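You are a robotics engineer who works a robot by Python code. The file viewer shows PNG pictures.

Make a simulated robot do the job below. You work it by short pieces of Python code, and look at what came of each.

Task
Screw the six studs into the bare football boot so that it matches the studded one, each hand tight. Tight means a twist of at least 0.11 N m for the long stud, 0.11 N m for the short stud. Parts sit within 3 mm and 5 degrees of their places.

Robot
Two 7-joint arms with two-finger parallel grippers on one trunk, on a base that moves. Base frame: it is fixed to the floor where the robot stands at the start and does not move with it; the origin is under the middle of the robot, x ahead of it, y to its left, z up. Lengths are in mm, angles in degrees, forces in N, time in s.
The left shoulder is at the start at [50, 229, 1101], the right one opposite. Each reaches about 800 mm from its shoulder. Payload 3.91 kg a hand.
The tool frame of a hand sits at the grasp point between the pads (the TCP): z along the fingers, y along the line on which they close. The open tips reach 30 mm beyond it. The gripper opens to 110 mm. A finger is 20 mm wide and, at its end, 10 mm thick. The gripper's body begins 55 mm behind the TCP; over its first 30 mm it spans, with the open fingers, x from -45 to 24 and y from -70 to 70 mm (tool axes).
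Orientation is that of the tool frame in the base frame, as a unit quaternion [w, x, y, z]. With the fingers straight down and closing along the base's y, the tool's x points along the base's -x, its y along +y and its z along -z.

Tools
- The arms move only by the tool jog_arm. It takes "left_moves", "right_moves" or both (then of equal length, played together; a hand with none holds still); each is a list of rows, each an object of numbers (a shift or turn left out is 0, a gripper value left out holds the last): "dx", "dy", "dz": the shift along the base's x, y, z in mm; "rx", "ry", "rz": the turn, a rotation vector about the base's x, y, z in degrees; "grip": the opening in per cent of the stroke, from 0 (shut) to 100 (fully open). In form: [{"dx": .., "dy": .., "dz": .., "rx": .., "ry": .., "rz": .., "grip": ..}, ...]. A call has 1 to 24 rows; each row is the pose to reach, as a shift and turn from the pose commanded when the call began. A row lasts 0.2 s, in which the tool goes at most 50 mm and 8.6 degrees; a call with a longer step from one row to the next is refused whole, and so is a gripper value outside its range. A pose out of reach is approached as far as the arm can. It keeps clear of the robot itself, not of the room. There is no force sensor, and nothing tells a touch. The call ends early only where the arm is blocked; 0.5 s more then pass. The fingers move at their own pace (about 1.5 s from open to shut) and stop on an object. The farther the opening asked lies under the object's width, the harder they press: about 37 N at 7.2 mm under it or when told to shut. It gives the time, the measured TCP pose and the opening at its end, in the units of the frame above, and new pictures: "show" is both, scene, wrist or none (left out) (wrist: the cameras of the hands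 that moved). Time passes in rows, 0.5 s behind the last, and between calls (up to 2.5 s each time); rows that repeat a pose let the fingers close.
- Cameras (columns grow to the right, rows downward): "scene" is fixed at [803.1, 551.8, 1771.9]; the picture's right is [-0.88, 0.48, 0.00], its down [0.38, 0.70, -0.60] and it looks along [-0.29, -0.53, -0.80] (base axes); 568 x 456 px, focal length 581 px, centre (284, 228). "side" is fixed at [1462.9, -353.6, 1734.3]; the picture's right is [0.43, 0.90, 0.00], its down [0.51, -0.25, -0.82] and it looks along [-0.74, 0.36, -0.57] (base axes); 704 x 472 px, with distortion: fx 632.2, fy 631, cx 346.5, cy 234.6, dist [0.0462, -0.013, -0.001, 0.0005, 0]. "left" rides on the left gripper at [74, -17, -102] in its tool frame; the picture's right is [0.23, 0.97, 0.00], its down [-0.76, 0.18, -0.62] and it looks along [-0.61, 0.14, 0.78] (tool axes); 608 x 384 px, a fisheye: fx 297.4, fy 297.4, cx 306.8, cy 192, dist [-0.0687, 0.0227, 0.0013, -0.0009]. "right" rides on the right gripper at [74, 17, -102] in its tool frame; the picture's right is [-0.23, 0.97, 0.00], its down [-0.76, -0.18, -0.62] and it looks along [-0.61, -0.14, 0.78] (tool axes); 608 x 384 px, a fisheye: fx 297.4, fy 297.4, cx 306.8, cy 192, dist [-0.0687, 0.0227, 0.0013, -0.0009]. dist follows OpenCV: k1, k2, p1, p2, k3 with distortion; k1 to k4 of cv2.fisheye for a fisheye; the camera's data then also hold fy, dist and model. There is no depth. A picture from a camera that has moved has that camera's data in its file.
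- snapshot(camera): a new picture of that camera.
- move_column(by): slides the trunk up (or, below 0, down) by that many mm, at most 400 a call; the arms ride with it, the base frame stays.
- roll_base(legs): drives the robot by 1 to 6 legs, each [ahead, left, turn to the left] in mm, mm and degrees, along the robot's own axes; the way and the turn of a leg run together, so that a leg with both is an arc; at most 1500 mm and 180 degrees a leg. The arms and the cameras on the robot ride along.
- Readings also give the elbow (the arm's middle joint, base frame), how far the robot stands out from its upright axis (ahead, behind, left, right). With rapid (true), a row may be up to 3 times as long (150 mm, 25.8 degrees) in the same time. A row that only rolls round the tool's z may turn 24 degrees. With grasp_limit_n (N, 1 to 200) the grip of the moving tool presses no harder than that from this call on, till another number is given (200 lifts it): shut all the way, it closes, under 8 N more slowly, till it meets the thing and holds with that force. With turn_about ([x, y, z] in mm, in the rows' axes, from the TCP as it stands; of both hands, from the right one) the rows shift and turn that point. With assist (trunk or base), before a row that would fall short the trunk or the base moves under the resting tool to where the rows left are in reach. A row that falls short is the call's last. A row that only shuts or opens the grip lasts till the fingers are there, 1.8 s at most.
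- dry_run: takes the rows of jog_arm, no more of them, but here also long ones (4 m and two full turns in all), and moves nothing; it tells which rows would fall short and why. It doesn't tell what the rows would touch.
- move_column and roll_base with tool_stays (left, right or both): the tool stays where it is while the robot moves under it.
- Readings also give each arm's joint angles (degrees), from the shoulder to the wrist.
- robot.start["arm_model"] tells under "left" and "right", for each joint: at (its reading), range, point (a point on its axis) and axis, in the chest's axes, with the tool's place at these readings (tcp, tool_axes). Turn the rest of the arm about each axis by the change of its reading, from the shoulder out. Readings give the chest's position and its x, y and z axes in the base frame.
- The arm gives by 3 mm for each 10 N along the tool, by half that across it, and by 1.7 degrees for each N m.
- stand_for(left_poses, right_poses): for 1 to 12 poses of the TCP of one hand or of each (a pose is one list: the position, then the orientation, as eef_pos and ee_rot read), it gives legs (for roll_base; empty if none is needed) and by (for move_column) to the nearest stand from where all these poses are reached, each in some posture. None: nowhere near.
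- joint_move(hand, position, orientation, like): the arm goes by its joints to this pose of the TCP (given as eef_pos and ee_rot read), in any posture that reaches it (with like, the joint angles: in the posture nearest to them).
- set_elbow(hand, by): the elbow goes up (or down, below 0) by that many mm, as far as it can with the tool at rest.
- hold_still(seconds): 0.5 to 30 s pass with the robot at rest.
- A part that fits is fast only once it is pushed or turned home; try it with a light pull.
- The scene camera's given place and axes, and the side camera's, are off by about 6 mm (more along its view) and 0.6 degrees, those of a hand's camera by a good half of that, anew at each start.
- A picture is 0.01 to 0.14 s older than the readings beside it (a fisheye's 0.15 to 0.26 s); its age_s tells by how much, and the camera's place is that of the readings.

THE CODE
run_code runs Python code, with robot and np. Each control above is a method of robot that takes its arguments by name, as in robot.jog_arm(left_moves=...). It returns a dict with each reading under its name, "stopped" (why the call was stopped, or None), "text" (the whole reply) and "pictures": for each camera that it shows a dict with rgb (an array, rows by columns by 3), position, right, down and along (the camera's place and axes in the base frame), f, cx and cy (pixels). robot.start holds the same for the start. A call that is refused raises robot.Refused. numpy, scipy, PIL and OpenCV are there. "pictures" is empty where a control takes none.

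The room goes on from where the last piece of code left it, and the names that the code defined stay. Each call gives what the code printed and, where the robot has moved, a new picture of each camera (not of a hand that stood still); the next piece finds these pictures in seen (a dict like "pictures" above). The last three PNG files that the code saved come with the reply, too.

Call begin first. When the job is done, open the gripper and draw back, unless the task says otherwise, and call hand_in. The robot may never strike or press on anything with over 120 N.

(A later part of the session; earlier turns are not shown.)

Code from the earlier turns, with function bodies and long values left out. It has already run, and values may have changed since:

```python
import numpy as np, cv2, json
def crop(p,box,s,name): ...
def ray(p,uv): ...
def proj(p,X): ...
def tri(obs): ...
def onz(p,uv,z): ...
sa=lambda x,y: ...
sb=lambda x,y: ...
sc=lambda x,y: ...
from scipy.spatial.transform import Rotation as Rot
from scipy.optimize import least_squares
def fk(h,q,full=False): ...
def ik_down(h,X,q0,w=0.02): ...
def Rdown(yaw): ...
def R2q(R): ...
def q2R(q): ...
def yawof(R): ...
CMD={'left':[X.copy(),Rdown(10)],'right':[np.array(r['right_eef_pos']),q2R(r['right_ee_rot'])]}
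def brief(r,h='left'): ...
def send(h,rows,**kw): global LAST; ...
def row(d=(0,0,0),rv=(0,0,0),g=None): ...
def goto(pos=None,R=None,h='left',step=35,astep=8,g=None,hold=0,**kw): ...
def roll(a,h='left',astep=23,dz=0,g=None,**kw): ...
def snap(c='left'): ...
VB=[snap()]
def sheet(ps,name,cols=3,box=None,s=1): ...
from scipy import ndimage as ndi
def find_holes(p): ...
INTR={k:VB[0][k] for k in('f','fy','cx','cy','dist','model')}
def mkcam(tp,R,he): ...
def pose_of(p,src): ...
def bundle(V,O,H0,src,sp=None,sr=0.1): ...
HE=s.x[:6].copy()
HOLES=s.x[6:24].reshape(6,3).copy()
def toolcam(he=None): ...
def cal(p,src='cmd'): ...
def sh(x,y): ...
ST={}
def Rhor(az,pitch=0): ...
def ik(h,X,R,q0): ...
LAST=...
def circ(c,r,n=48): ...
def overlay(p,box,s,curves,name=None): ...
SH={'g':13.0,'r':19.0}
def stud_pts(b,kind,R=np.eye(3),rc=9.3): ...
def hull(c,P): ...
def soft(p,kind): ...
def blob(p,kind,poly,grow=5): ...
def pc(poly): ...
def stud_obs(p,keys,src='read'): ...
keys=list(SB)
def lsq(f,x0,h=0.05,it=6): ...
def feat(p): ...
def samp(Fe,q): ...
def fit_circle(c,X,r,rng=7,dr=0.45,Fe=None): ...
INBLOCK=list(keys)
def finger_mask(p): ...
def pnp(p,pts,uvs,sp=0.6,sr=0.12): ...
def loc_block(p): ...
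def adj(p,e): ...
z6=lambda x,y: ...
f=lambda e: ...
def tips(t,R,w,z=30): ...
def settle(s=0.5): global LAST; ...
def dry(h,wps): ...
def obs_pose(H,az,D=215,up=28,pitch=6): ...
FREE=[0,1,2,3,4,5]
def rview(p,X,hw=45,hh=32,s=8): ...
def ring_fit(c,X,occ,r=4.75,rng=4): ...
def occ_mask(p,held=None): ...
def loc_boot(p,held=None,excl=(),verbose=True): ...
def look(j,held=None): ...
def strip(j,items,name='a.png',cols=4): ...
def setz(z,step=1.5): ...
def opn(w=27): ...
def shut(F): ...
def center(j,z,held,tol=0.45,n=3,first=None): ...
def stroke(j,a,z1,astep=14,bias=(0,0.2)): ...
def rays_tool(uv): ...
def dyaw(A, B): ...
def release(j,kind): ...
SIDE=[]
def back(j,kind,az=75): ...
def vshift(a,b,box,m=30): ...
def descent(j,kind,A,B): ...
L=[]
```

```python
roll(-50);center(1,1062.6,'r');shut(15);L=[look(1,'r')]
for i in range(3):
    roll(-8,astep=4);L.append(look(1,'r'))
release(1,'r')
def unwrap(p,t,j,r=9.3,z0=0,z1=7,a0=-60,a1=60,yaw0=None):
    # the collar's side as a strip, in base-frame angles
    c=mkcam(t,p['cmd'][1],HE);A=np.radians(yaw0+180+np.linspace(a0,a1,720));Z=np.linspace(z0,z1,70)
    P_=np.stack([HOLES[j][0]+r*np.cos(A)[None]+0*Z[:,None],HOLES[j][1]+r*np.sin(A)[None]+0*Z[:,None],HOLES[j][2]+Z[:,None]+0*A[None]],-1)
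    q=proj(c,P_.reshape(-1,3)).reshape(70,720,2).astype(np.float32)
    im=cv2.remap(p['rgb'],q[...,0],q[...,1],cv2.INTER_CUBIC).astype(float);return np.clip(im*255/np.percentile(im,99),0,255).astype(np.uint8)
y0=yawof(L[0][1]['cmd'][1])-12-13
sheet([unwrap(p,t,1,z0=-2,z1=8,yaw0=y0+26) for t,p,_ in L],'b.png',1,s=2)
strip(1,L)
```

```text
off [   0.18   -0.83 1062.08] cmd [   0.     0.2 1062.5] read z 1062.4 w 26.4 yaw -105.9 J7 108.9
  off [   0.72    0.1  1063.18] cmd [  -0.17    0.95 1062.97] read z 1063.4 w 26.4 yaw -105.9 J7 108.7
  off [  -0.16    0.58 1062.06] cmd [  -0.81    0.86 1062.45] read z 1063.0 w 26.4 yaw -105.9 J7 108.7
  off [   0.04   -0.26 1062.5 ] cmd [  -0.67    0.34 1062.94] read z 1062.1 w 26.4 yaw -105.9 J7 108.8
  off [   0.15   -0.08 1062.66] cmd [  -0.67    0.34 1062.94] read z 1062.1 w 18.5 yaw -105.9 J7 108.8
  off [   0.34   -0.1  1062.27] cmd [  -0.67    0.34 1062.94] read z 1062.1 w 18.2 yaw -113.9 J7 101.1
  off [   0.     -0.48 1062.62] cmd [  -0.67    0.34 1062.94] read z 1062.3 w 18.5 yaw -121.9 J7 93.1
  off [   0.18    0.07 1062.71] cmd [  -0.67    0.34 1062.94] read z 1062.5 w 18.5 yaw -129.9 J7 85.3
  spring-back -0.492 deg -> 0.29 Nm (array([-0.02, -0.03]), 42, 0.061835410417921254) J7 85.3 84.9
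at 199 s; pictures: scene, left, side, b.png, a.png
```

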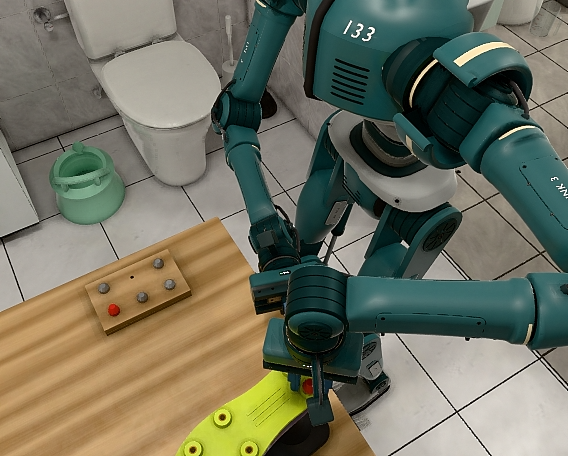

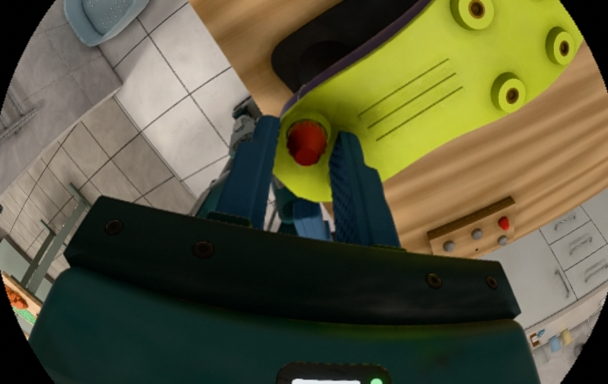

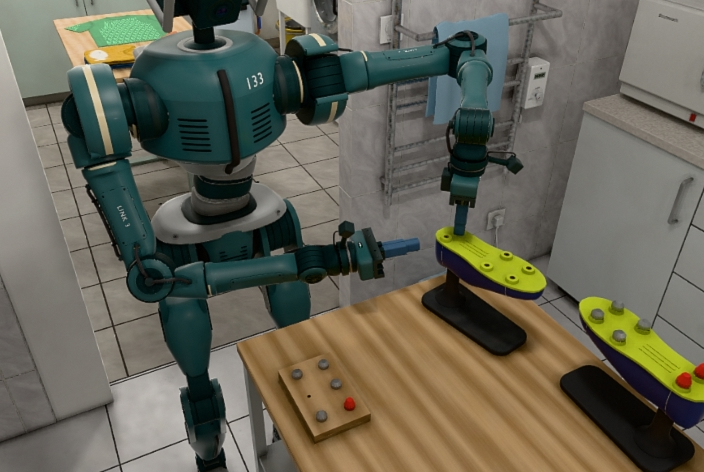

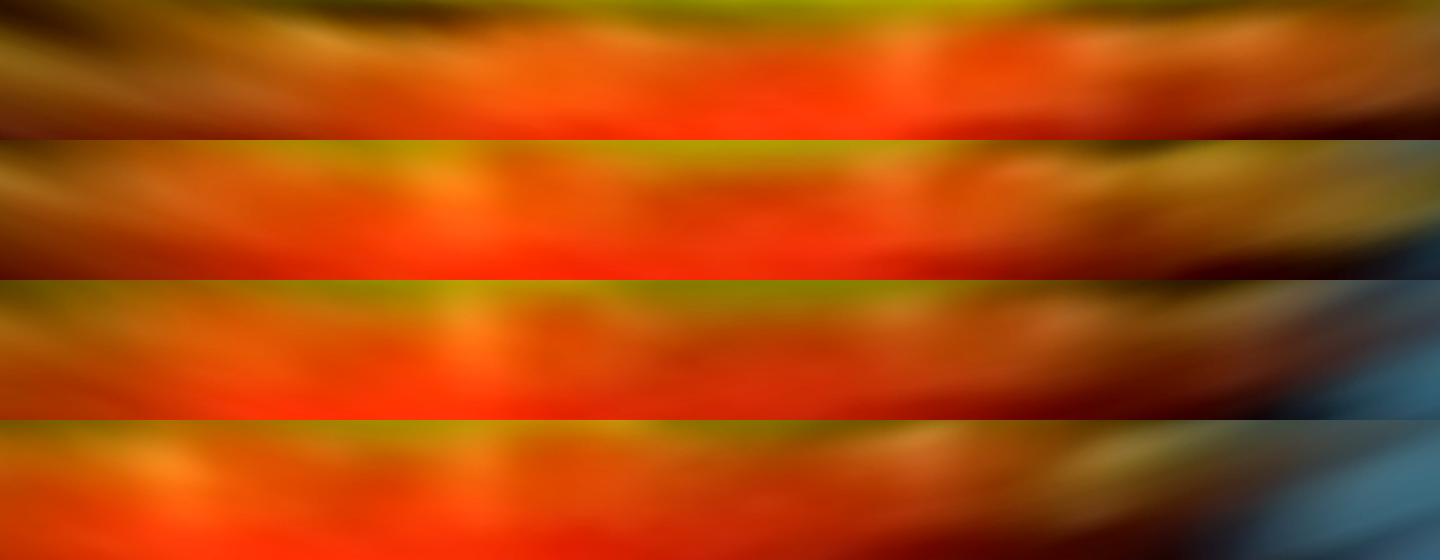

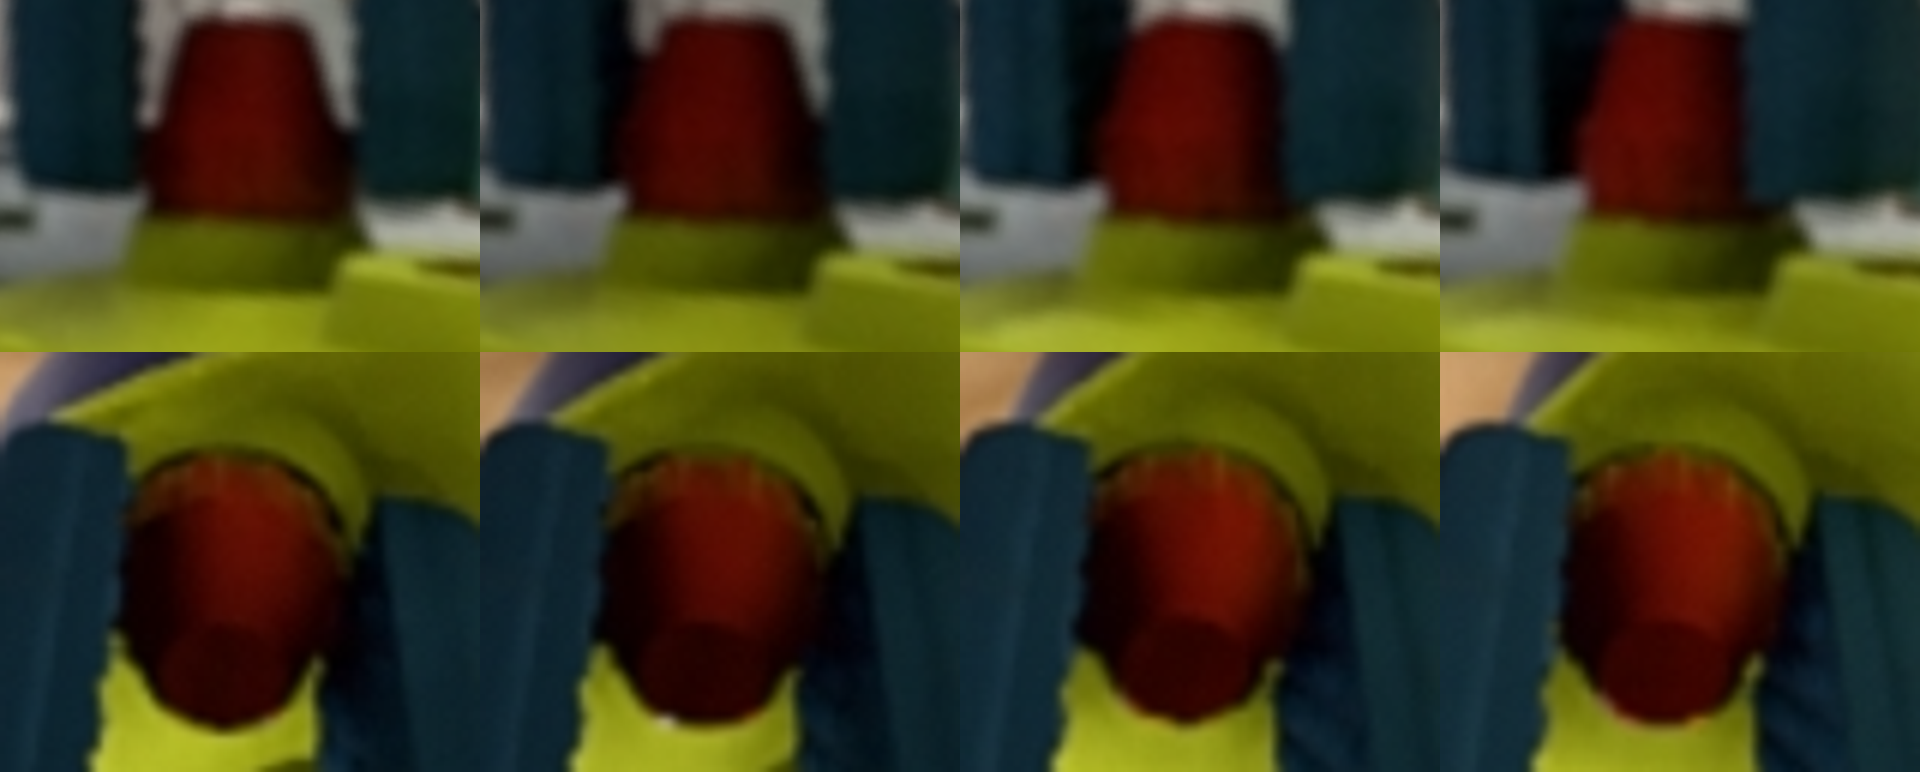

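```python
FILLED={1:'r'};FREE.remove(1);TOPZ={'r':17.6,'g':12.2}
def leave():
    r=goto(CMD['left'][0]+[0,0,25],step=6);r=goto(np.r_[CMD['left'][0][:2],1115]);return r
def park():
    p,R=CMD['right'];z=R[:,2].copy();z[2]=0
    for X,Rr in[(p-70*z+[0,0,15],R),([640,0,1025],Rhor(68)),([680,-295,1040],Rhor(55))]:
        r=goto(X,Rr,h='right',step=30)
        assert not r['stopped']
def watch(j,az,D):
    Xo,Ro=obs_pose(HOLES[j],az,D);z=Ro[:,2].copy();z[2]=0
    for X,Rr,st in[([640,0,1025],Rhor(68),30),(Xo-50*z+[0,0,10],Ro,25),(Xo,Ro,12)]:
        r=goto(X,Rr,h='right',step=st)
        assert not r['stopped']
    settle();brief(LAST,'right');print('  elbow',LAST['right_elbow'])
BH={'r1':np.r_[ST['r1'][:2],877.9]}
def loc_block(p,verbose=True):
    c=cal(p,'read');Fe=feat(p);fm=finger_mask(p);pts=[];uvs=[];used=[]
    for k in keys:
        X,r_=(ST[k],4.9) if k in INBLOCK else (np.r_[ST[k][:2],877.9],2.8)
        q=proj(c,circ(X,r_+2.5))
        if q[:,1].min()<2 or (q[:,1]>185+(q[:,0]-100)*0.155).any() or q[:,0].min()<60 or q[:,0].max()>550: continue
        if fm[q[:,1].round().astype(int),q[:,0].round().astype(int)].mean()>0.1: continue
        uv,_=fit_circle(c,X,r_,Fe=Fe,rng=5);pts.append(X);uvs.append(uv);used.append(k)
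    t,e,m=pnp(p,np.array(pts),np.array(uvs))
    if verbose: print('  block loc',t,'rot',e,'maxres %.2f'%m,used,'cmd',p['cmd'][0])
    return t
def yaw_to(y):
    # roll inside the wrist's range to this yaw
    a=(y-yawof(CMD['left'][1])+180)%360-180;J=LAST['left_joint angles'][6]
    if J+a>165:a-=360
    if J+a<-165:a+=360
    if abs(a)>0.01: roll(a)
def over_stud(k,yaw=255):
    yaw_to(yaw)
    for X,st in[([735,120,1115],35),(np.r_[ST[k][:2],1020],35),(np.r_[ST[k][:2],935],20)]:
        r=goto(X,step=st,g=31);assert not r['stopped']
    settle(0.8);t=loc_block(snap())
    goto(CMD['left'][0]+np.r_[ST[k][:2],918]-t,step=5,hold=1);settle(0.8);t=loc_block(snap())
    tg=np.r_[ST[k][:2],911.9]
    for i in range(4):
        goto(CMD['left'][0]+(tg-t)*(1 if i==0 else 0.7),step=2.5,hold=1);settle(0.8);p=snap();t=loc_block(p)
        e=p['cmd'][1].T@(tg-t)
        if abs(e[0])<0.45 and abs(e[1])<0.7 and abs(e[2])<0.5: break
    return t,p
leave();park();brief(LAST,'right')
t,p=over_stud('g1');crop(p,(235,75,385,195),6,'a.png')
```

```text
t 205.7 right [678.9, -296.0, 1040.0] yaw -170.84 z-axis [32.7  47.05] w 0.0 J [49.4, 77.8, -87.2, 112.7, -140.6, -32.5, 22.8] stopped None
  block loc [712.13 -89.9  935.52] rot [-0.16 -0.01  0.03] maxres 0.40 ['g1', 'g2', 'g3', 'g4', 'r1', 'r2'] cmd [712.99 -89.96 935.  ]
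  block loc [712.89 -90.37 917.92] rot [-0.35 -0.02 -0.04] maxres 0.63 ['g1', 'g2', 'g3', 'g4', 'r1', 'r2'] cmd [713.85 -90.02 917.48]
  block loc [712.99 -90.16 911.94] rot [-0.45 -0.   -0.04] maxres 0.60 ['g1', 'g2', 'g3', 'g4', 'r1', 'r2'] cmd [713.96 -89.6  911.47]
at 216 s; pictures: scene, right, left, side, a.png
```

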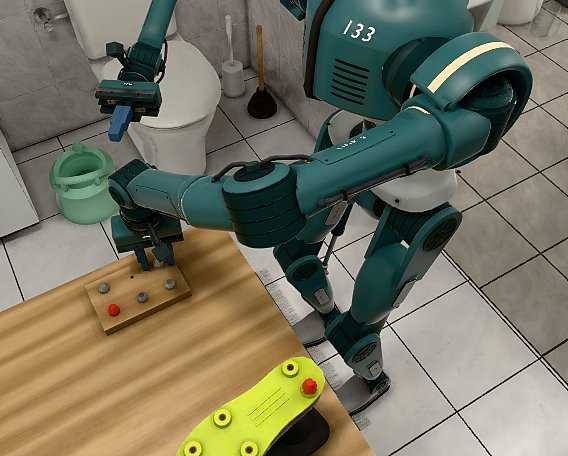

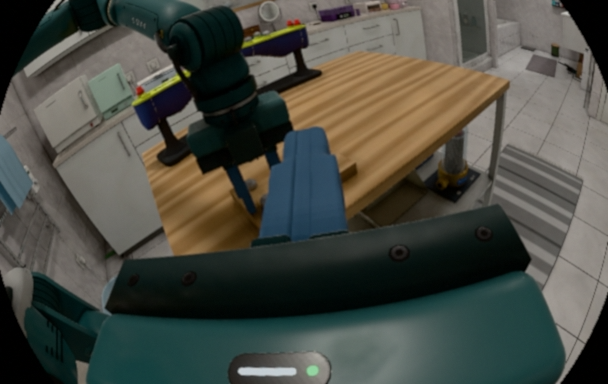

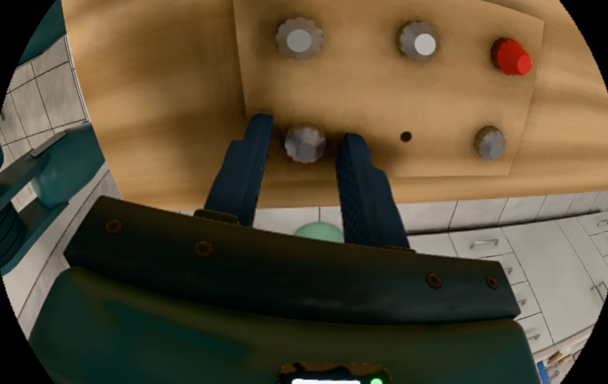

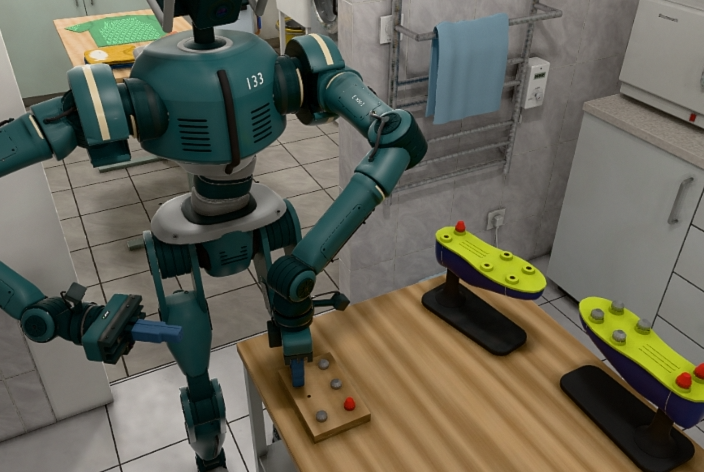

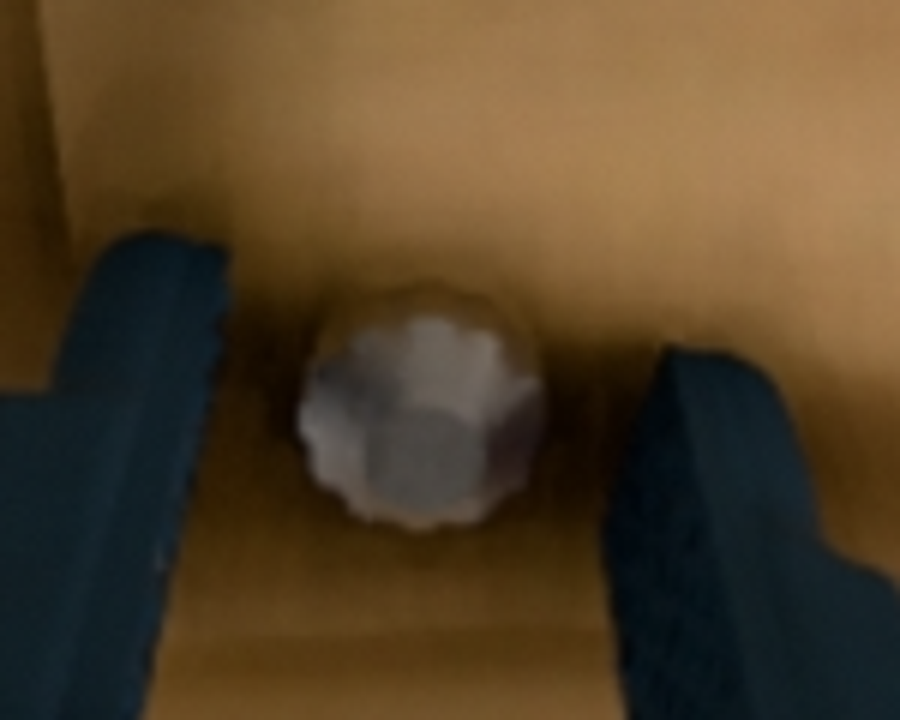

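```python
tc=toolcam();print(proj(tc,[0,0,21.6]),proj(tc,[1,0,21.6]),proj(tc,[0,1,21.6]),proj(tc,[0,0,22.6]));brief(LAST)
c=mkcam(p['tp'],q2R(p['tq']),HE);c['rgb']=p['rgb']
for k in keys:
    X,r_=(ST[k],4.9) if k in INBLOCK else (np.r_[ST[k][:2],877.9],2.8)
    uv,sc_=fit_circle(c,X,r_,rng=5);print(k,uv,uv-proj(c,X)[0],round(sc_,2))
print(np.degrees(Rot.from_matrix(pose_of(p,'cam')[1]@p['cmd'][1].T).as_rotvec()))
```

```text
[[305.52 151.75]] [[306.01 149.96]] [[307.61 152.17]] [[305.53 150.66]]
t 215.8 left [713.7, -91.2, 911.9] yaw -104.95 z-axis [0. 0.] w 34.0 J [91.2, 3.6, -120.7, 77.8, -81.5, 60.3, 146.5] stopped None
g1 [304.9  151.07] [1.  1.6] 0.31
g2 [298.79  40.27] [1.8 2.3] 0.64
g3 [424.7  44. ] [1.5 2.2] 0.77
g4 [496.11 150.28] [0.6 0.8] 0.3
r1 [405.65 136.25] [1.  0.7] 0.9
r2 [523.83  64.17] [1.5 2. ] 0.49
[-0.02  0.03  0.05]
at 216 s; pictures: none, as the robot has not moved
```

```python
def inhand(p,kind,zb=34.2):
    c=toolcam();c['rgb']=p['rgb'];zt=zb-TOPZ[kind];uv,sc_=fit_circle(c,np.array([0,0,zt]),4.9,rng=4)
    X=onz(c,uv,zt);print('  in hand',X,'score %.2f'%sc_,'w',p['w']);return X
def pick(k):
    shut(25);settle(0.5);P1=snap();inhand(P1,k[0]);assert 17<LAST['left_gripper_width']<20
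    INBLOCK.remove(k)
    goto(CMD['left'][0]+[0,0,12],step=2.5);goto(CMD['left'][0]+[0,0,30],step=12);settle();P2=snap();inhand(P2,k[0]);assert 17<LAST['left_gripper_width']<20
    return P1,P2
def carry(j,J7=158):
    for X,st in[(np.r_[CMD['left'][0][:2],1020],30),([735,120,1115],30),(np.r_[HOLES[j][:2],1115],30)]:
        r=goto(X,step=st);assert not r['stopped']
    roll(J7-LAST['left_joint angles'][6]);r=goto(np.r_[HOLES[j][:2],1085],step=12,hold=1);brief(r)
def loc_boot(p,held=None,excl=(),verbose=True):
    c=cal(p,'read');occ=occ_mask(p,held);pts=[];uvs=[];used=[];Fe=None
    for j in FREE:
        if j in excl: continue
        o=ring_fit(c,HOLES[j],occ)
        if o and o[2]>12: pts.append(HOLES[j]);uvs.append(o[0]);used.append((j,round(float(o[1]),1)))
    for j,kind in FILLED.items():
        X=HOLES[j]+[0,0,TOPZ[kind]];q=proj(c,circ(X,6))
        if q[:,1].min()<3 or q[:,1].max()>300 or q[:,0].min()<40 or q[:,0].max()>570: continue
        if occ[q[:,1].round().astype(int),q[:,0].round().astype(int)].mean()>0.05: continue
        Fe=feat(p) if Fe is None else Fe
        uv,sc_=fit_circle(c,X,4.9,rng=4,Fe=Fe)
        if sc_>0.25: pts.append(X);uvs.append(uv);used.append((j,kind))
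    if not used: print('  no holes');return (p['tp']+pose_of(p,'cam')[0])/2
    t,e,m=pnp(p,np.array(pts),np.array(uvs));p['used']=used;p['res']=m
    if verbose: print('  boot loc',t,'rot',e,'maxres %.2f'%m,used,'cmd',p['cmd'][0])
    return t
def look(j,held=None):
    settle(0.8);PL=snap();t=loc_boot(PL,held,verbose=False);PR=snap('right')
    print('  off',t-np.r_[HOLES[j][:2],0],'cmd',CMD['left'][0]-np.r_[HOLES[j][:2],0],'read z',LAST['left_eef_pos'][2],'w',LAST['left_gripper_width'],'J7',LAST['left_joint angles'][6],[u[0] for u in PL.get('used',[])],'res %.2f'%PL.get('res',0))
    return t,PL,PR
P1,P2=pick('g1');carry(3);watch(3,70,235)
L=[look(3,'g')];inhand(L[0][1],'g')
L.append(center(3,1071,'g',first=L[0],tol=0.35,n=4))
sheet([P1,P2,L[0][1]],'b.png',3,(265,100,355,190),6);strip(3,L)
```

```text
in hand [-0.38  0.04 22.  ] score 0.45 w 18.0
  in hand [-0.43 -0.14 22.  ] score 0.47 w 18.0
t 228.1 left [732.9, 326.9, 1085.5] yaw -43.18 z-axis [0.15 0.06] w 18.0 J [117.3, 62.0, -123.8, 88.0, -77.2, 81.2, 158.1] stopped None
t 234.3 right [675.5, 215.7, 994.7] yaw 67.04 z-axis [19.72 53.47] w 0.0 J [42.8, -9.0, -82.1, 63.5, -126.7, -14.3, -12.0] stopped None
  elbow [509.2, -239.3, 1031.3]
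  off [  -0.37   -1.4  1085.18] cmd [   0.    0. 1085.] read z 1085.7 w 18.0 J7 158.0 [0, 3, 4] res 0.22
  in hand [-0.15 -0.16 22.  ] score 0.49 w 18.0
  off [   0.7     0.05 1073.12] cmd [   0.33    1.26 1072.24] read z 1071.8 w 18.0 J7 157.9 [0, 2] res 0.06
  off [  -0.39    0.19 1070.58] cmd [  -0.3     1.21 1070.33] read z 1070.4 w 18.0 J7 157.9 [0] res 0.04
  off [  -0.37    0.16 1070.62] cmd [   0.06    1.04 1070.71] read z 1070.5 w 18.0 J7 157.9 [0] res 0.04
  off [   0.3     1.24 1071.89] cmd [   0.39    0.89 1071.05] read z 1071.4 w 18.0 J7 157.7 [0, 2] res 0.09
at 241 s; pictures: scene, right, left, side, b.png, a.png
```

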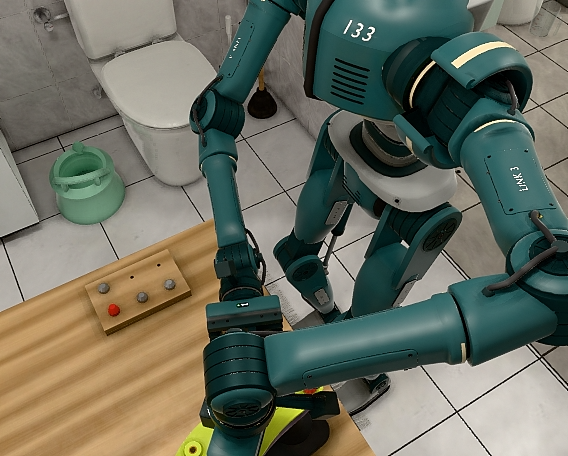

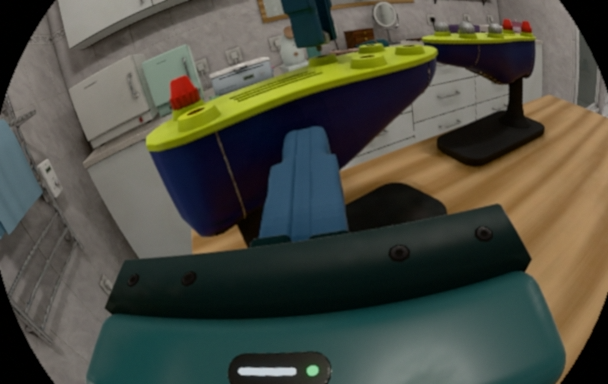

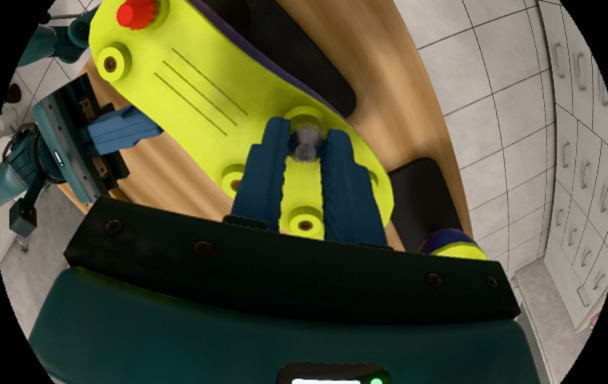

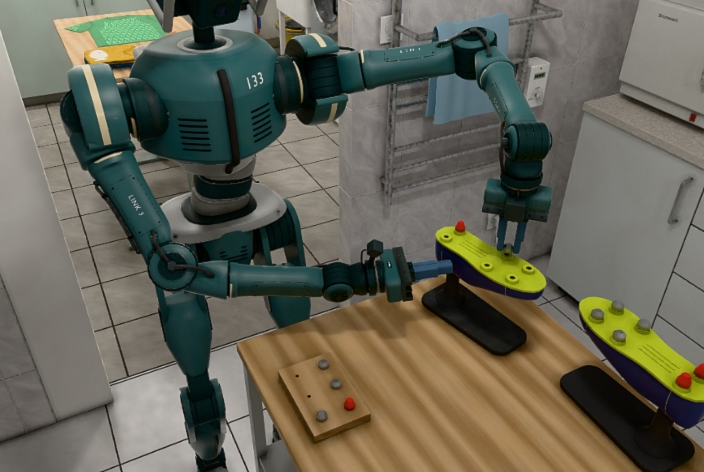

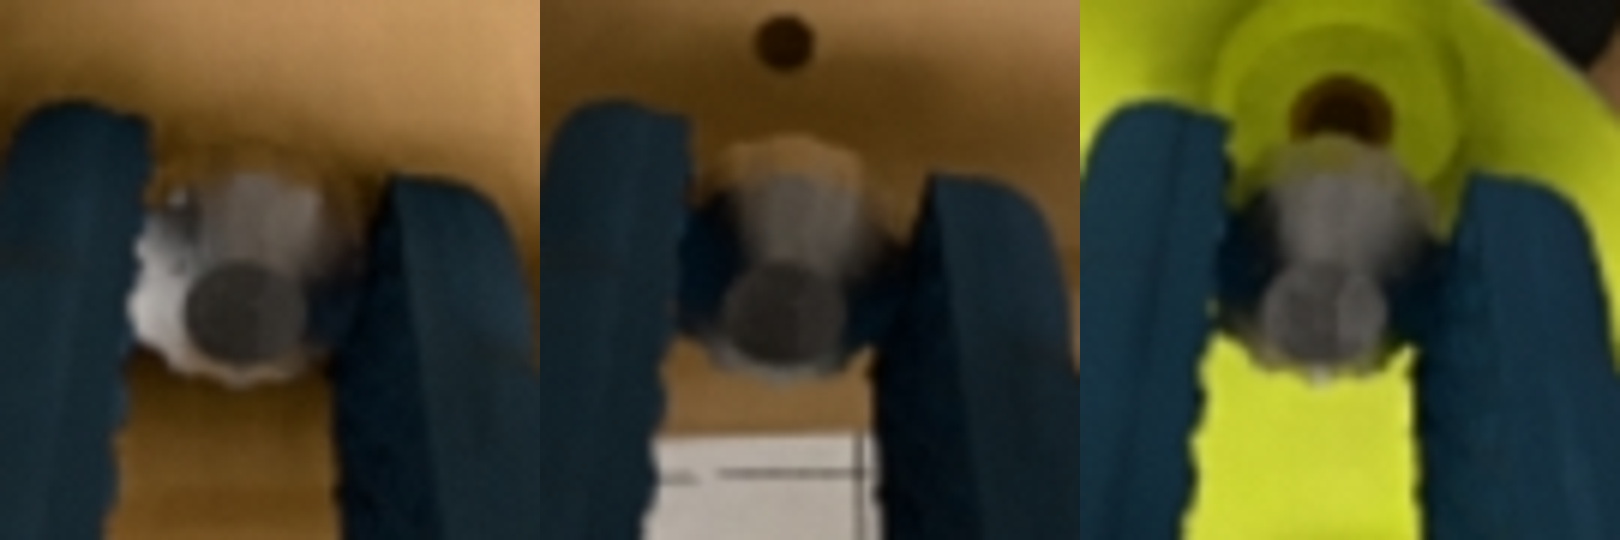

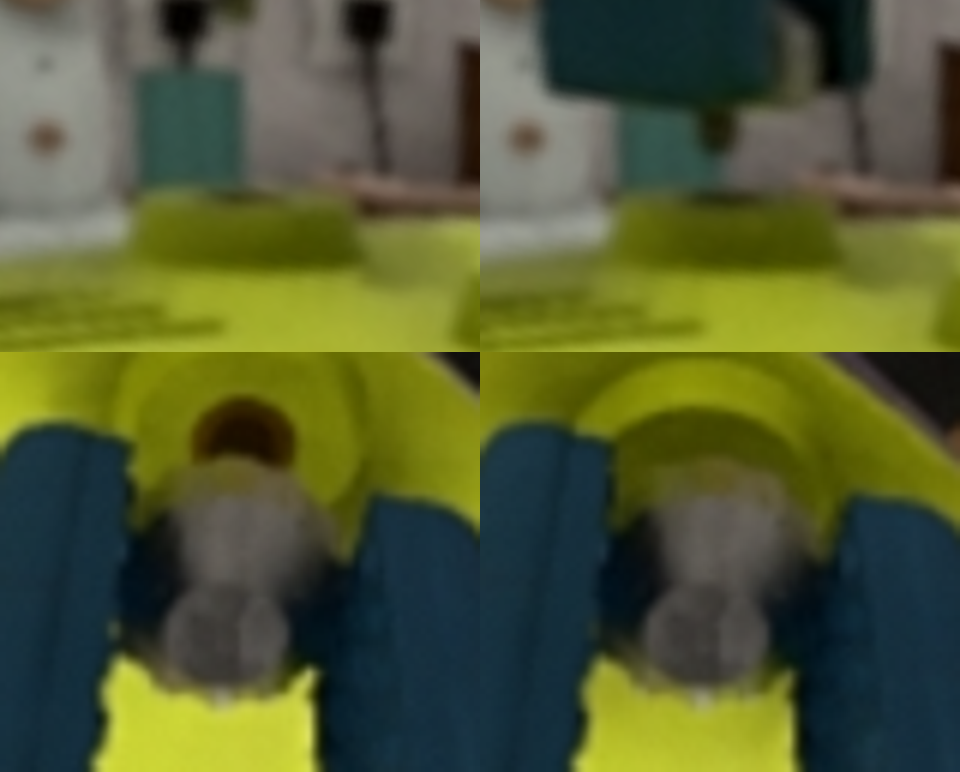

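```python
def body_mask():
    ys,xs=np.mgrid[:384,:608];return ys>np.interp(xs,[0,60,98,225,305,400,500,525,608],[384,260,193,220,234,246,257,320,384])
BM=body_mask()
def occ_mask(p,held=None):
    m=finger_mask(p)|BM
    if held:
        h=hull(toolcam(),stud_pts([0,0,34.4],held,np.diag([1,-1,-1.]),9.6));mm=np.zeros(m.shape,np.uint8);cv2.fillPoly(mm,[h.round().astype(np.int32)],1);m=m|(mm>0)
    return ndi.binary_dilation(m,iterations=2).astype(float)
RBOSS=10.3
def edge_obs(c,occ,circles,rng,Fe):
    O=[]
    for name,X,r_,n,extra in circles:
        P0=circ(X,r_,n);q=proj(c,P0);qn=proj(c,circ(X,r_+0.1,n))-q
        tg=np.roll(q,-1,0)-np.roll(q,1,0);nr=np.c_[tg[:,1],-tg[:,0]];nr/=np.linalg.norm(nr,axis=1)[:,None];nr*=np.sign((nr*qn).sum(1))[:,None]
        ss=np.arange(-rng-0.75,rng+0.76,0.25);Q=q[:,None]+nr[:,None]*ss[None,:,None]
        oc=occ if extra is None else np.maximum(occ,extra)
        ok=(Q[...,1].min(1)>1)&(Q[...,0].min(1)>30)&(Q[...,0].max(1)<580)&(ndi.map_coordinates(oc,[q[:,1],q[:,0]],order=1,mode='nearest')<0.01)
        V=samp(Fe,Q);g=V[:,6:]-V[:,:-6];g=g[...,0] if name[0]=='ring' else np.linalg.norm(g,axis=-1)
        for i in np.where(ok)[0]:
            k=g[i].argmax()
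            if k==0 or k==g.shape[1]-1 or g[i,k]<0.05: continue
            w=np.clip(g[i]-0.7*g[i,k],0,None)*(abs(np.arange(g.shape[1])-k)<5);d=(w*ss[3:-3]).sum()/w.sum()
            O.append((name,P0[i],q[i]+nr[i]*d,nr[i],min(1,g[i,k]/0.2),d/np.linalg.norm(qn[i])*0.1))
    return O
def boot_circles(c,free,filled):
    ex=np.zeros((384,608),np.uint8)
    for j,k in filled.items():
        h=hull(c,stud_pts(HOLES[j],k,rc=9.6))
        if np.abs(h).max()<2000: cv2.fillPoly(ex,[h.round().astype(np.int32)],1)
    ex=ndi.binary_dilation(ex,iterations=2).astype(float)
    C_=[(('ring',j),HOLES[j],RRING,24,ex) for j in free]+[(('boss',j),HOLES[j],RBOSS,48,ex) for j in range(6)]
    return C_+[(('top',j),HOLES[j]+[0,0,TOPZ[k]],RTOP,24,None) for j,k in filled.items()]
RRING=4.75;RTOP=4.9
def loc_boot(p,held=None,verbose=True,free=None,filled=None,sp=0.6,sr=0.1):
    free=FREE if free is None else free;filled=FILLED if filled is None else filled
    tp=(p['tp']+pose_of(p,'cam')[0])/2;R0=p['cmd'][1];occ=occ_mask(p,held)
    G=np.log(p['rgb'].astype(float)+12);Fe=np.dstack([G[...,1],0.7*(G[...,0]-G[...,1]),0.3*(G[...,2]-G[...,1])])
    cam=lambda e:mkcam(tp+e[:3],Rot.from_rotvec(np.radians(e[3:])).as_matrix()@R0,HE);e=np.zeros(6)
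    for rng in(3.5,2,1.5):
        c=cam(e);O=edge_obs(c,occ,boot_circles(c,free,filled),rng,Fe)
        if len(O)<8: print('  no edges');return tp
        P_=np.array([o[1] for o in O]);Q=np.array([o[2] for o in O]);N=np.array([o[3] for o in O]);W=np.array([o[4] for o in O])
        f=lambda e:np.r_[((proj(cam(e),P_)-Q)*N).sum(1)*W,e[:3]/sp*0.5,e[3:]/sr*0.5]
        s=least_squares(f,e,loss='soft_l1',f_scale=0.3);e=s.x
    from collections import Counter
    p['used']=[(n[0][0]+str(n[1]),m) for n,m in Counter(o[0] for o in O).items() if m>5];p['res']=np.median(abs(s.fun[:-6]));p['O']=O;p['e']=e
    if verbose: print('  boot loc',tp+e[:3]-p['cmd'][0],'rot',e[3:],'res %.2f'%p['res'],[u[0] for u in p['used']])
    return tp+e[:3]
for it in range(2):
    D={'ring':[],'boss':[]}
    for p in VB[1:7]:
        loc_boot(p,free=range(6),filled={},verbose=it==1)
        for o in p['O']: D[o[0][0]].append(o[5])
    RRING+=np.median(D['ring']);RBOSS+=np.median(D['boss']);print(RRING,RBOSS,np.std(D['ring']),np.std(D['boss']))
for t,p,_ in L: print(t-HOLES[3],loc_boot(p,'g')-HOLES[3])
```

```text
4.6715402081472135 10.561109829554937 0.3187162029448281 0.19129880877945382
  boot loc [ 0.51 -0.18  0.75] rot [-0.05  0.09  0.08] res 0.14 ['r0', 'r1', 'r2', 'r3', 'r4', 'r5', 'b0', 'b1', 'b2', 'b3', 'b4', 'b5']
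  boot loc [0.28 0.35 0.5 ] rot [-0.02 -0.07  0.02] res 0.13 ['r0', 'r1', 'r2', 'r3', 'r4', 'r5', 'b0', 'b1', 'b2', 'b3', 'b4', 'b5']
  boot loc [-0.46  0.36 -0.77] rot [-0.02 -0.02  0.07] res 0.19 ['r1', 'r2', 'r3', 'r5', 'b0', 'b1', 'b2', 'b3', 'b4', 'b5']
  boot loc [-1.51 -1.07 -0.97] rot [0.04 0.04 0.06] res 0.19 ['r0', 'r1', 'r2', 'r3', 'r4', 'r5', 'b0', 'b1', 'b2', 'b3', 'b4', 'b5']
  boot loc [-0.23 -0.79  1.54] rot [ 0.02 -0.23 -0.01] res 0.14 ['r0', 'r4', 'b0', 'b2', 'b3', 'b4', 'b5']
  boot loc [ 1.24 -0.24  0.39] rot [ 0.02 -0.04  0.09] res 0.13 ['r0', 'r1', 'r2', 'r3', 'r4', 'r5', 'b0', 'b1', 'b2', 'b3', 'b4', 'b5']
4.612745945219481 10.614618152891707 0.33914762752506605 0.18741719613919586
  boot loc [-0.46 -0.84 -0.25] rot [-0.55 -0.2  -0.2 ] res 0.25 ['r0', 'r2', 'r3', 'r4', 'b0', 'b2', 'b3', 'b4', 'b5', 't1']
[-0.37 -1.4  56.62] [-0.46 -0.84 56.19]
  boot loc [-0.14  0.7   0.13] rot [-0.72 -0.22 -0.12] res 0.21 ['r0', 'r2', 'r4', 'b0', 'b2', 'b3', 'b4', 't1']
[ 0.3   1.24 43.33] [ 0.25  1.6  42.63]
at 241 s; pictures: none, as the robot has not moved
```

```python
p=L[1][1];tp=(p['tp']+pose_of(p,'cam')[0])/2
for sr in(0.1,0.02):
    t=loc_boot(p,'g',sr=sr)
    c=mkcam(t,Rot.from_rotvec(np.radians(p['e'][3:])).as_matrix()@p['cmd'][1],HE)
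    for n,m in p['used']:
        oo=[o for o in p['O'] if o[0][0][0]+str(o[0][1])==n];N=np.array([o[3] for o in oo]);d=np.array([(o[2]-proj(c,o[1])[0])@o[3] for o in oo])
        print('   ',n,m,np.linalg.lstsq(np.r_[N,0.3*np.eye(2)],np.r_[d,0,0],rcond=None)[0],round(d.mean(),2))
overlay(p,(80,0,400,250),5,[proj(c,circ(X,r_)) for _,X,r_,_,_ in boot_circles(c,FREE,FILLED)],'a.png')
```

```text
boot loc [-0.14  0.7   0.13] rot [-0.72 -0.22 -0.12] res 0.21 ['r0', 'r2', 'r4', 'b0', 'b2', 'b3', 'b4', 't1']
    r0 24 [ 0.16 -0.09] 0.21
    r2 11 [-0.14  0.1 ] 0.01
    r4 24 [-0.11  0.09] -0.29
    b0 44 [0.18 0.03] 0.14
    b2 22 [-0.18  0.11] 0.17
    b3 14 [0.12 0.22] -0.19
    b4 28 [ 0.11 -0.23] 0.04
    t1 20 [-0.43 -0.05] 0.08
  boot loc [-0.05  0.27  0.77] rot [-0.01 -0.02 -0.08] res 0.23 ['r0', 'r2', 'r4', 'b0', 'b2', 'b3', 'b4', 't1']
    r0 24 [ 0.09 -0.06] 0.19
    r2 11 [ 0.03 -0.05] -0.06
    r4 24 [ 0.05 -0.03] -0.33
    b0 44 [0.09 0.06] 0.08
    b2 22 [ 0.05 -0.05] 0.04
    b3 14 [0.24 0.58] -0.47
    b4 27 [ 0.26 -0.26] 0.06
    t1 16 [-1.23  0.18] -0.14
at 241 s; pictures: a.png
```

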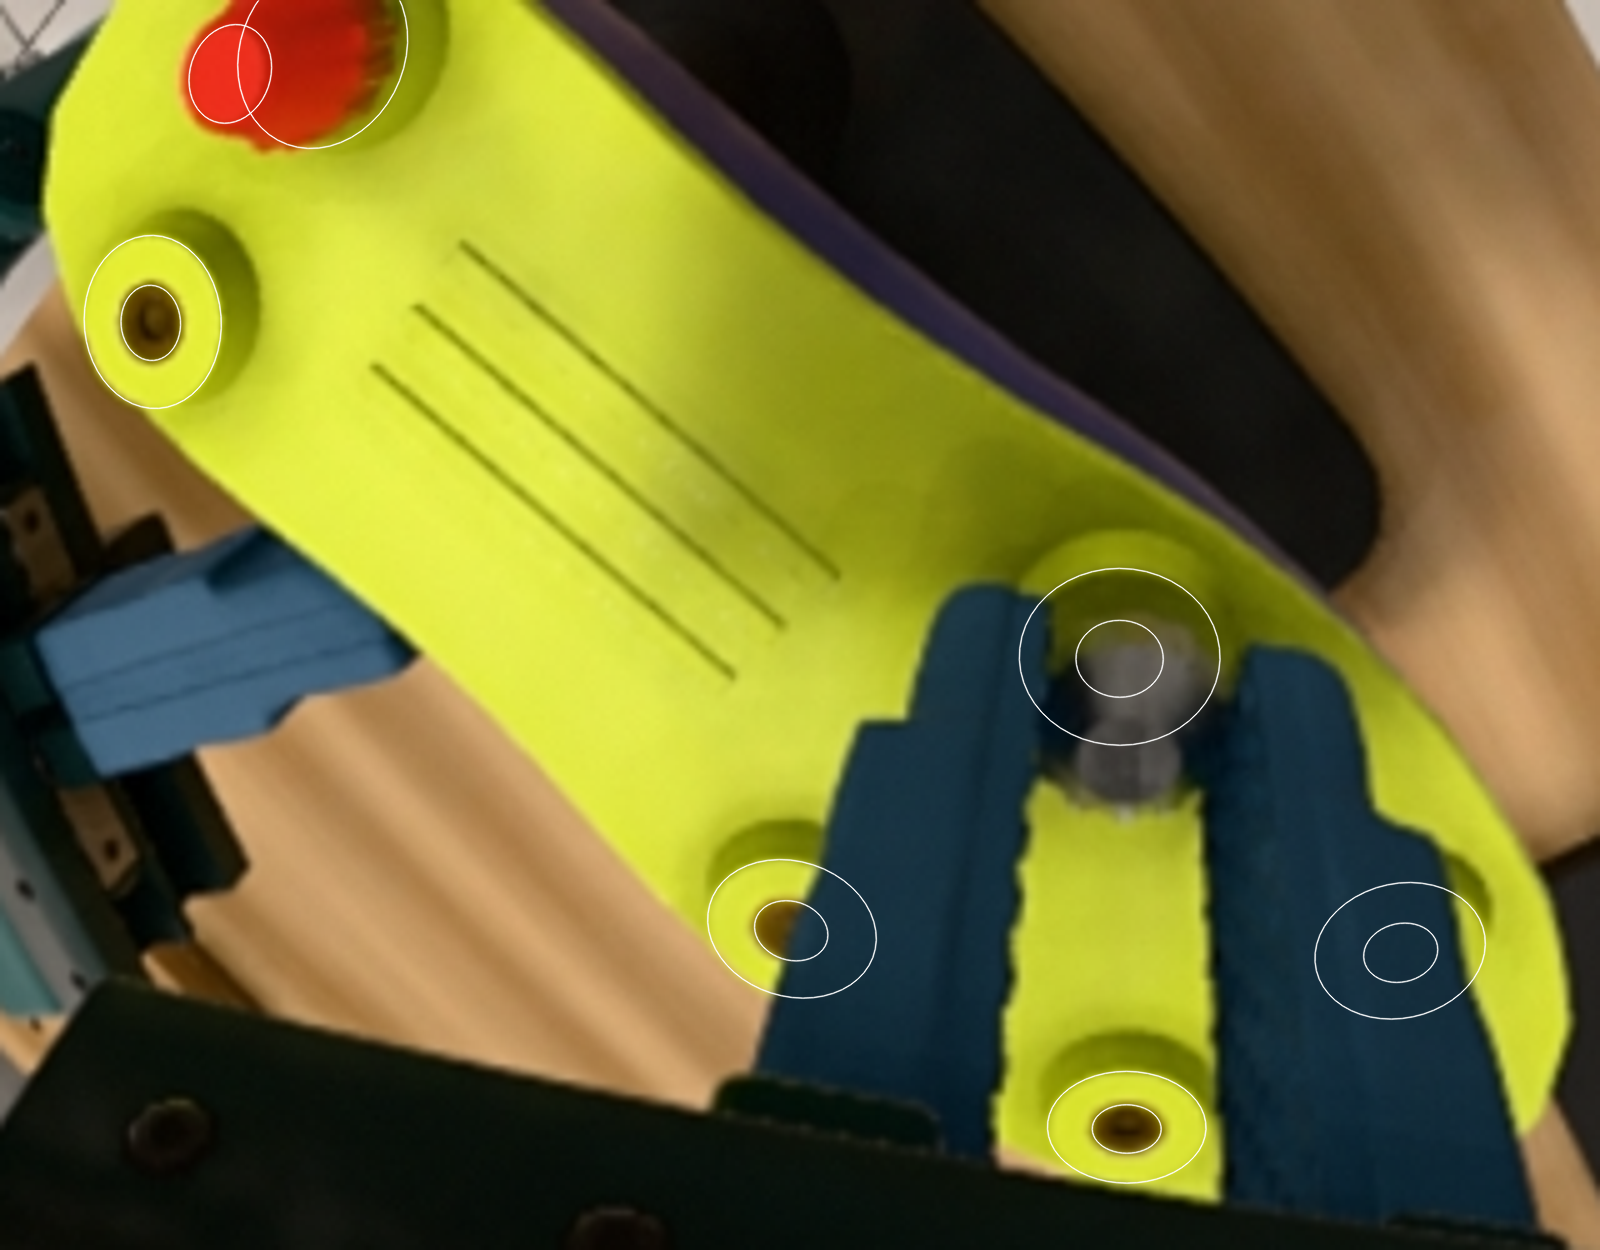

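```python
_bc=boot_circles
def boot_circles(c,free,filled): return [x for x in _bc(c,free,filled) if x[0][0]!='top' or filled[x[0][1]]=='g']
_lb=loc_boot
def loc_boot(p,held=None,verbose=True,**k): return _lb(p,held,verbose,**{'sr':0.035,**k})
def insert(j,kind,ih=(0,0)):
    L=[];off=-(CMD['left'][1]@np.r_[ih[0],ih[1],0])[:2];aim=HOLES[j][:2]+off
    it=look(j,kind)
    for i in range(5):
        e=np.r_[aim,1069.3]-it[0]
        if np.linalg.norm(e[:2])<0.45 and abs(e[2])<0.9: break
        goto(CMD['left'][0]+e*[0.7,0.7,0.9],step=2,hold=1);it=look(j,kind)
    L.append(it)
    assert np.linalg.norm(aim-it[0][:2])<0.8
    for i in range(5):
        e=aim-it[0][:2]
        goto(CMD['left'][0]+np.r_[e*0.4*(i<2),-1.4],step=0.75,hold=1);it=look(j,kind);L.append(it)
        if CMD['left'][0][2]<1064.7: break
    return L
L=insert(3,'g',(-0.3,-0.1));strip(3,L[-4:])
```

```text
off [   0.06    1.19 1071.92] cmd [   0.39    0.89 1071.05] read z 1071.3 w 18.0 J7 157.7 ['r0', 'r2', 'r4', 'b0', 'b2', 'b3', 'b4'] res 0.19
  off [  -0.26    0.11 1069.26] cmd [   0.24    0.26 1068.7 ] read z 1069.0 w 18.0 J7 158.0 ['r0', 'r2', 'r4', 'b0', 'b2', 'b3', 'b4', 'b5'] res 0.20
  off [  -0.15   -0.02 1067.64] cmd [   0.28    0.32 1067.3 ] read z 1066.5 w 18.0 J7 158.0 ['r0', 'r2', 'r4', 'b0', 'b2', 'b3', 'b4', 'b5'] res 0.18
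  off [   0.34    0.14 1065.68] cmd [   0.28    0.44 1065.9 ] read z 1066.4 w 18.0 J7 158.0 ['r0', 'r2', 'r4', 'b0', 'b2', 'b3', 'b4', 'b5'] res 0.17
  off [   0.35    0.15 1065.67] cmd [   0.28    0.44 1064.5 ] read z 1066.4 w 18.0 J7 157.9 ['r0', 'r2', 'r4', 'b0', 'b2', 'b3', 'b4', 'b5'] res 0.18
at 248 s; pictures: scene, left, side, a.png
```

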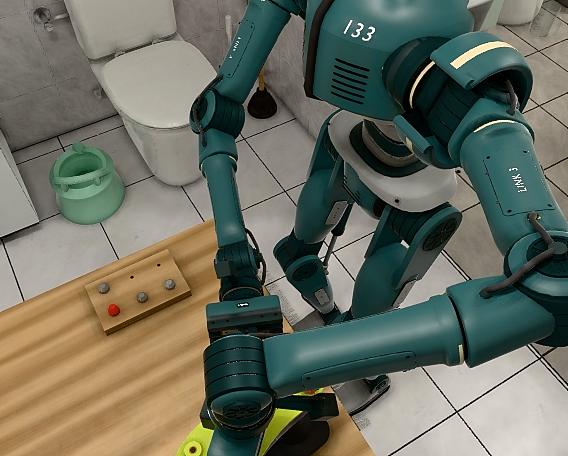

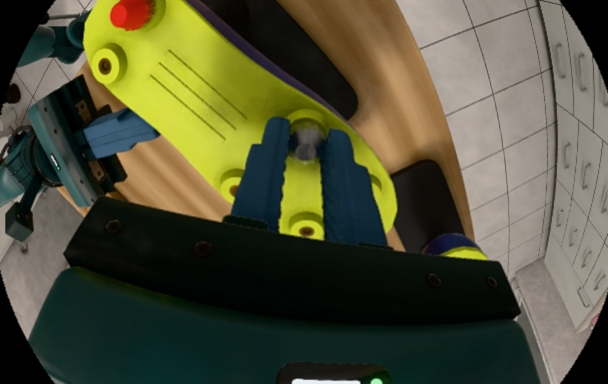

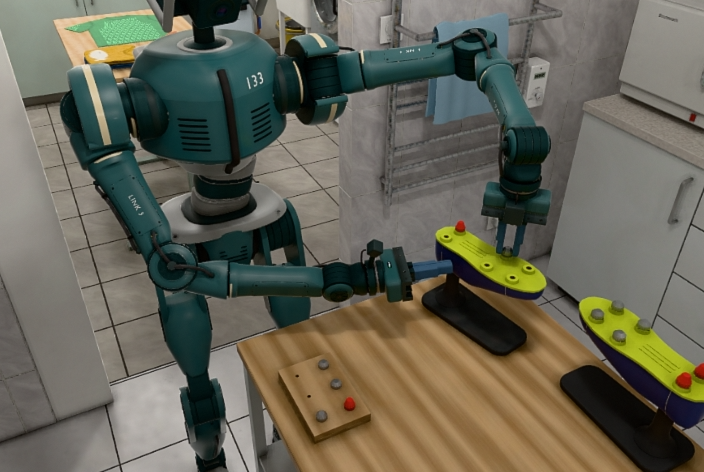

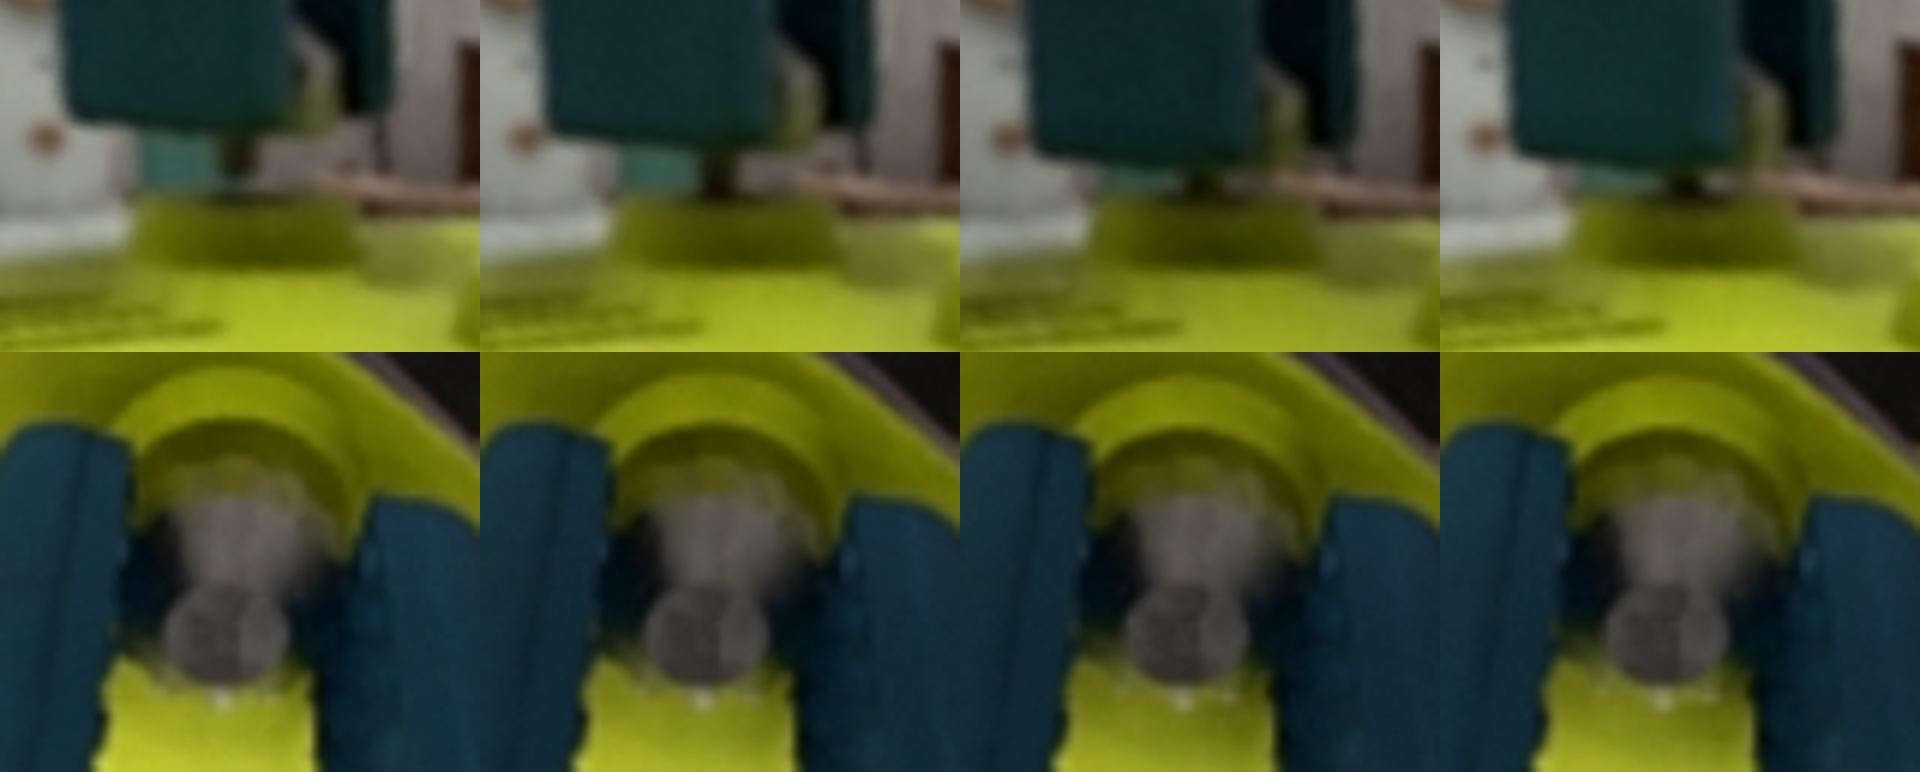

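```python
def first_stroke(j,kind):
    setz(1063.9,0.75);L=[look(j,kind)]
    for z in(1063.5,1063.2):
        r=stroke(j,-159,z,astep=12,bias=(0,0.1));assert not r['stopped'];L.append(look(j,kind))
    z=L[-1][0][2];setz(z+2.8,1);L.append(look(j,kind));print('pull: rose by %.2f of 2.8'%(L[-1][0][2]-z));setz(z-0.2,1)
    return L,L[-1][0][2]-z
L,rise=first_stroke(3,'g');strip(3,L)
```

```text
off [   0.34    0.15 1065.65] cmd [   0.28    0.44 1063.9 ] read z 1066.4 w 18.0 J7 157.9 ['r0', 'r2', 'r4', 'b0', 'b2', 'b3', 'b4', 'b5'] res 0.18
  off [  -0.38   -0.1  1065.04] cmd [   0.     0.1 1063.5] read z 1066.0 w 18.0 J7 -1.0 ['r0', 'r2', 'r4', 'r5', 'b0', 'b2', 'b3', 'b4', 'b5'] res 0.22
  off [  -0.08    0.25 1065.5 ] cmd [   0.     0.1 1063.2] read z 1065.7 w 18.0 J7 -159.3 ['r2', 'r4', 'r5', 'b2', 'b3', 'b4', 'b5'] res 0.19
  off [   0.03    0.32 1065.43] cmd [   0.     0.1 1068.3] read z 1065.7 w 18.0 J7 -158.9 ['r2', 'r4', 'r5', 'b2', 'b3', 'b4', 'b5'] res 0.20
pull: rose by -0.07 of 2.8
at 261 s; pictures: scene, left, side, a.png
```

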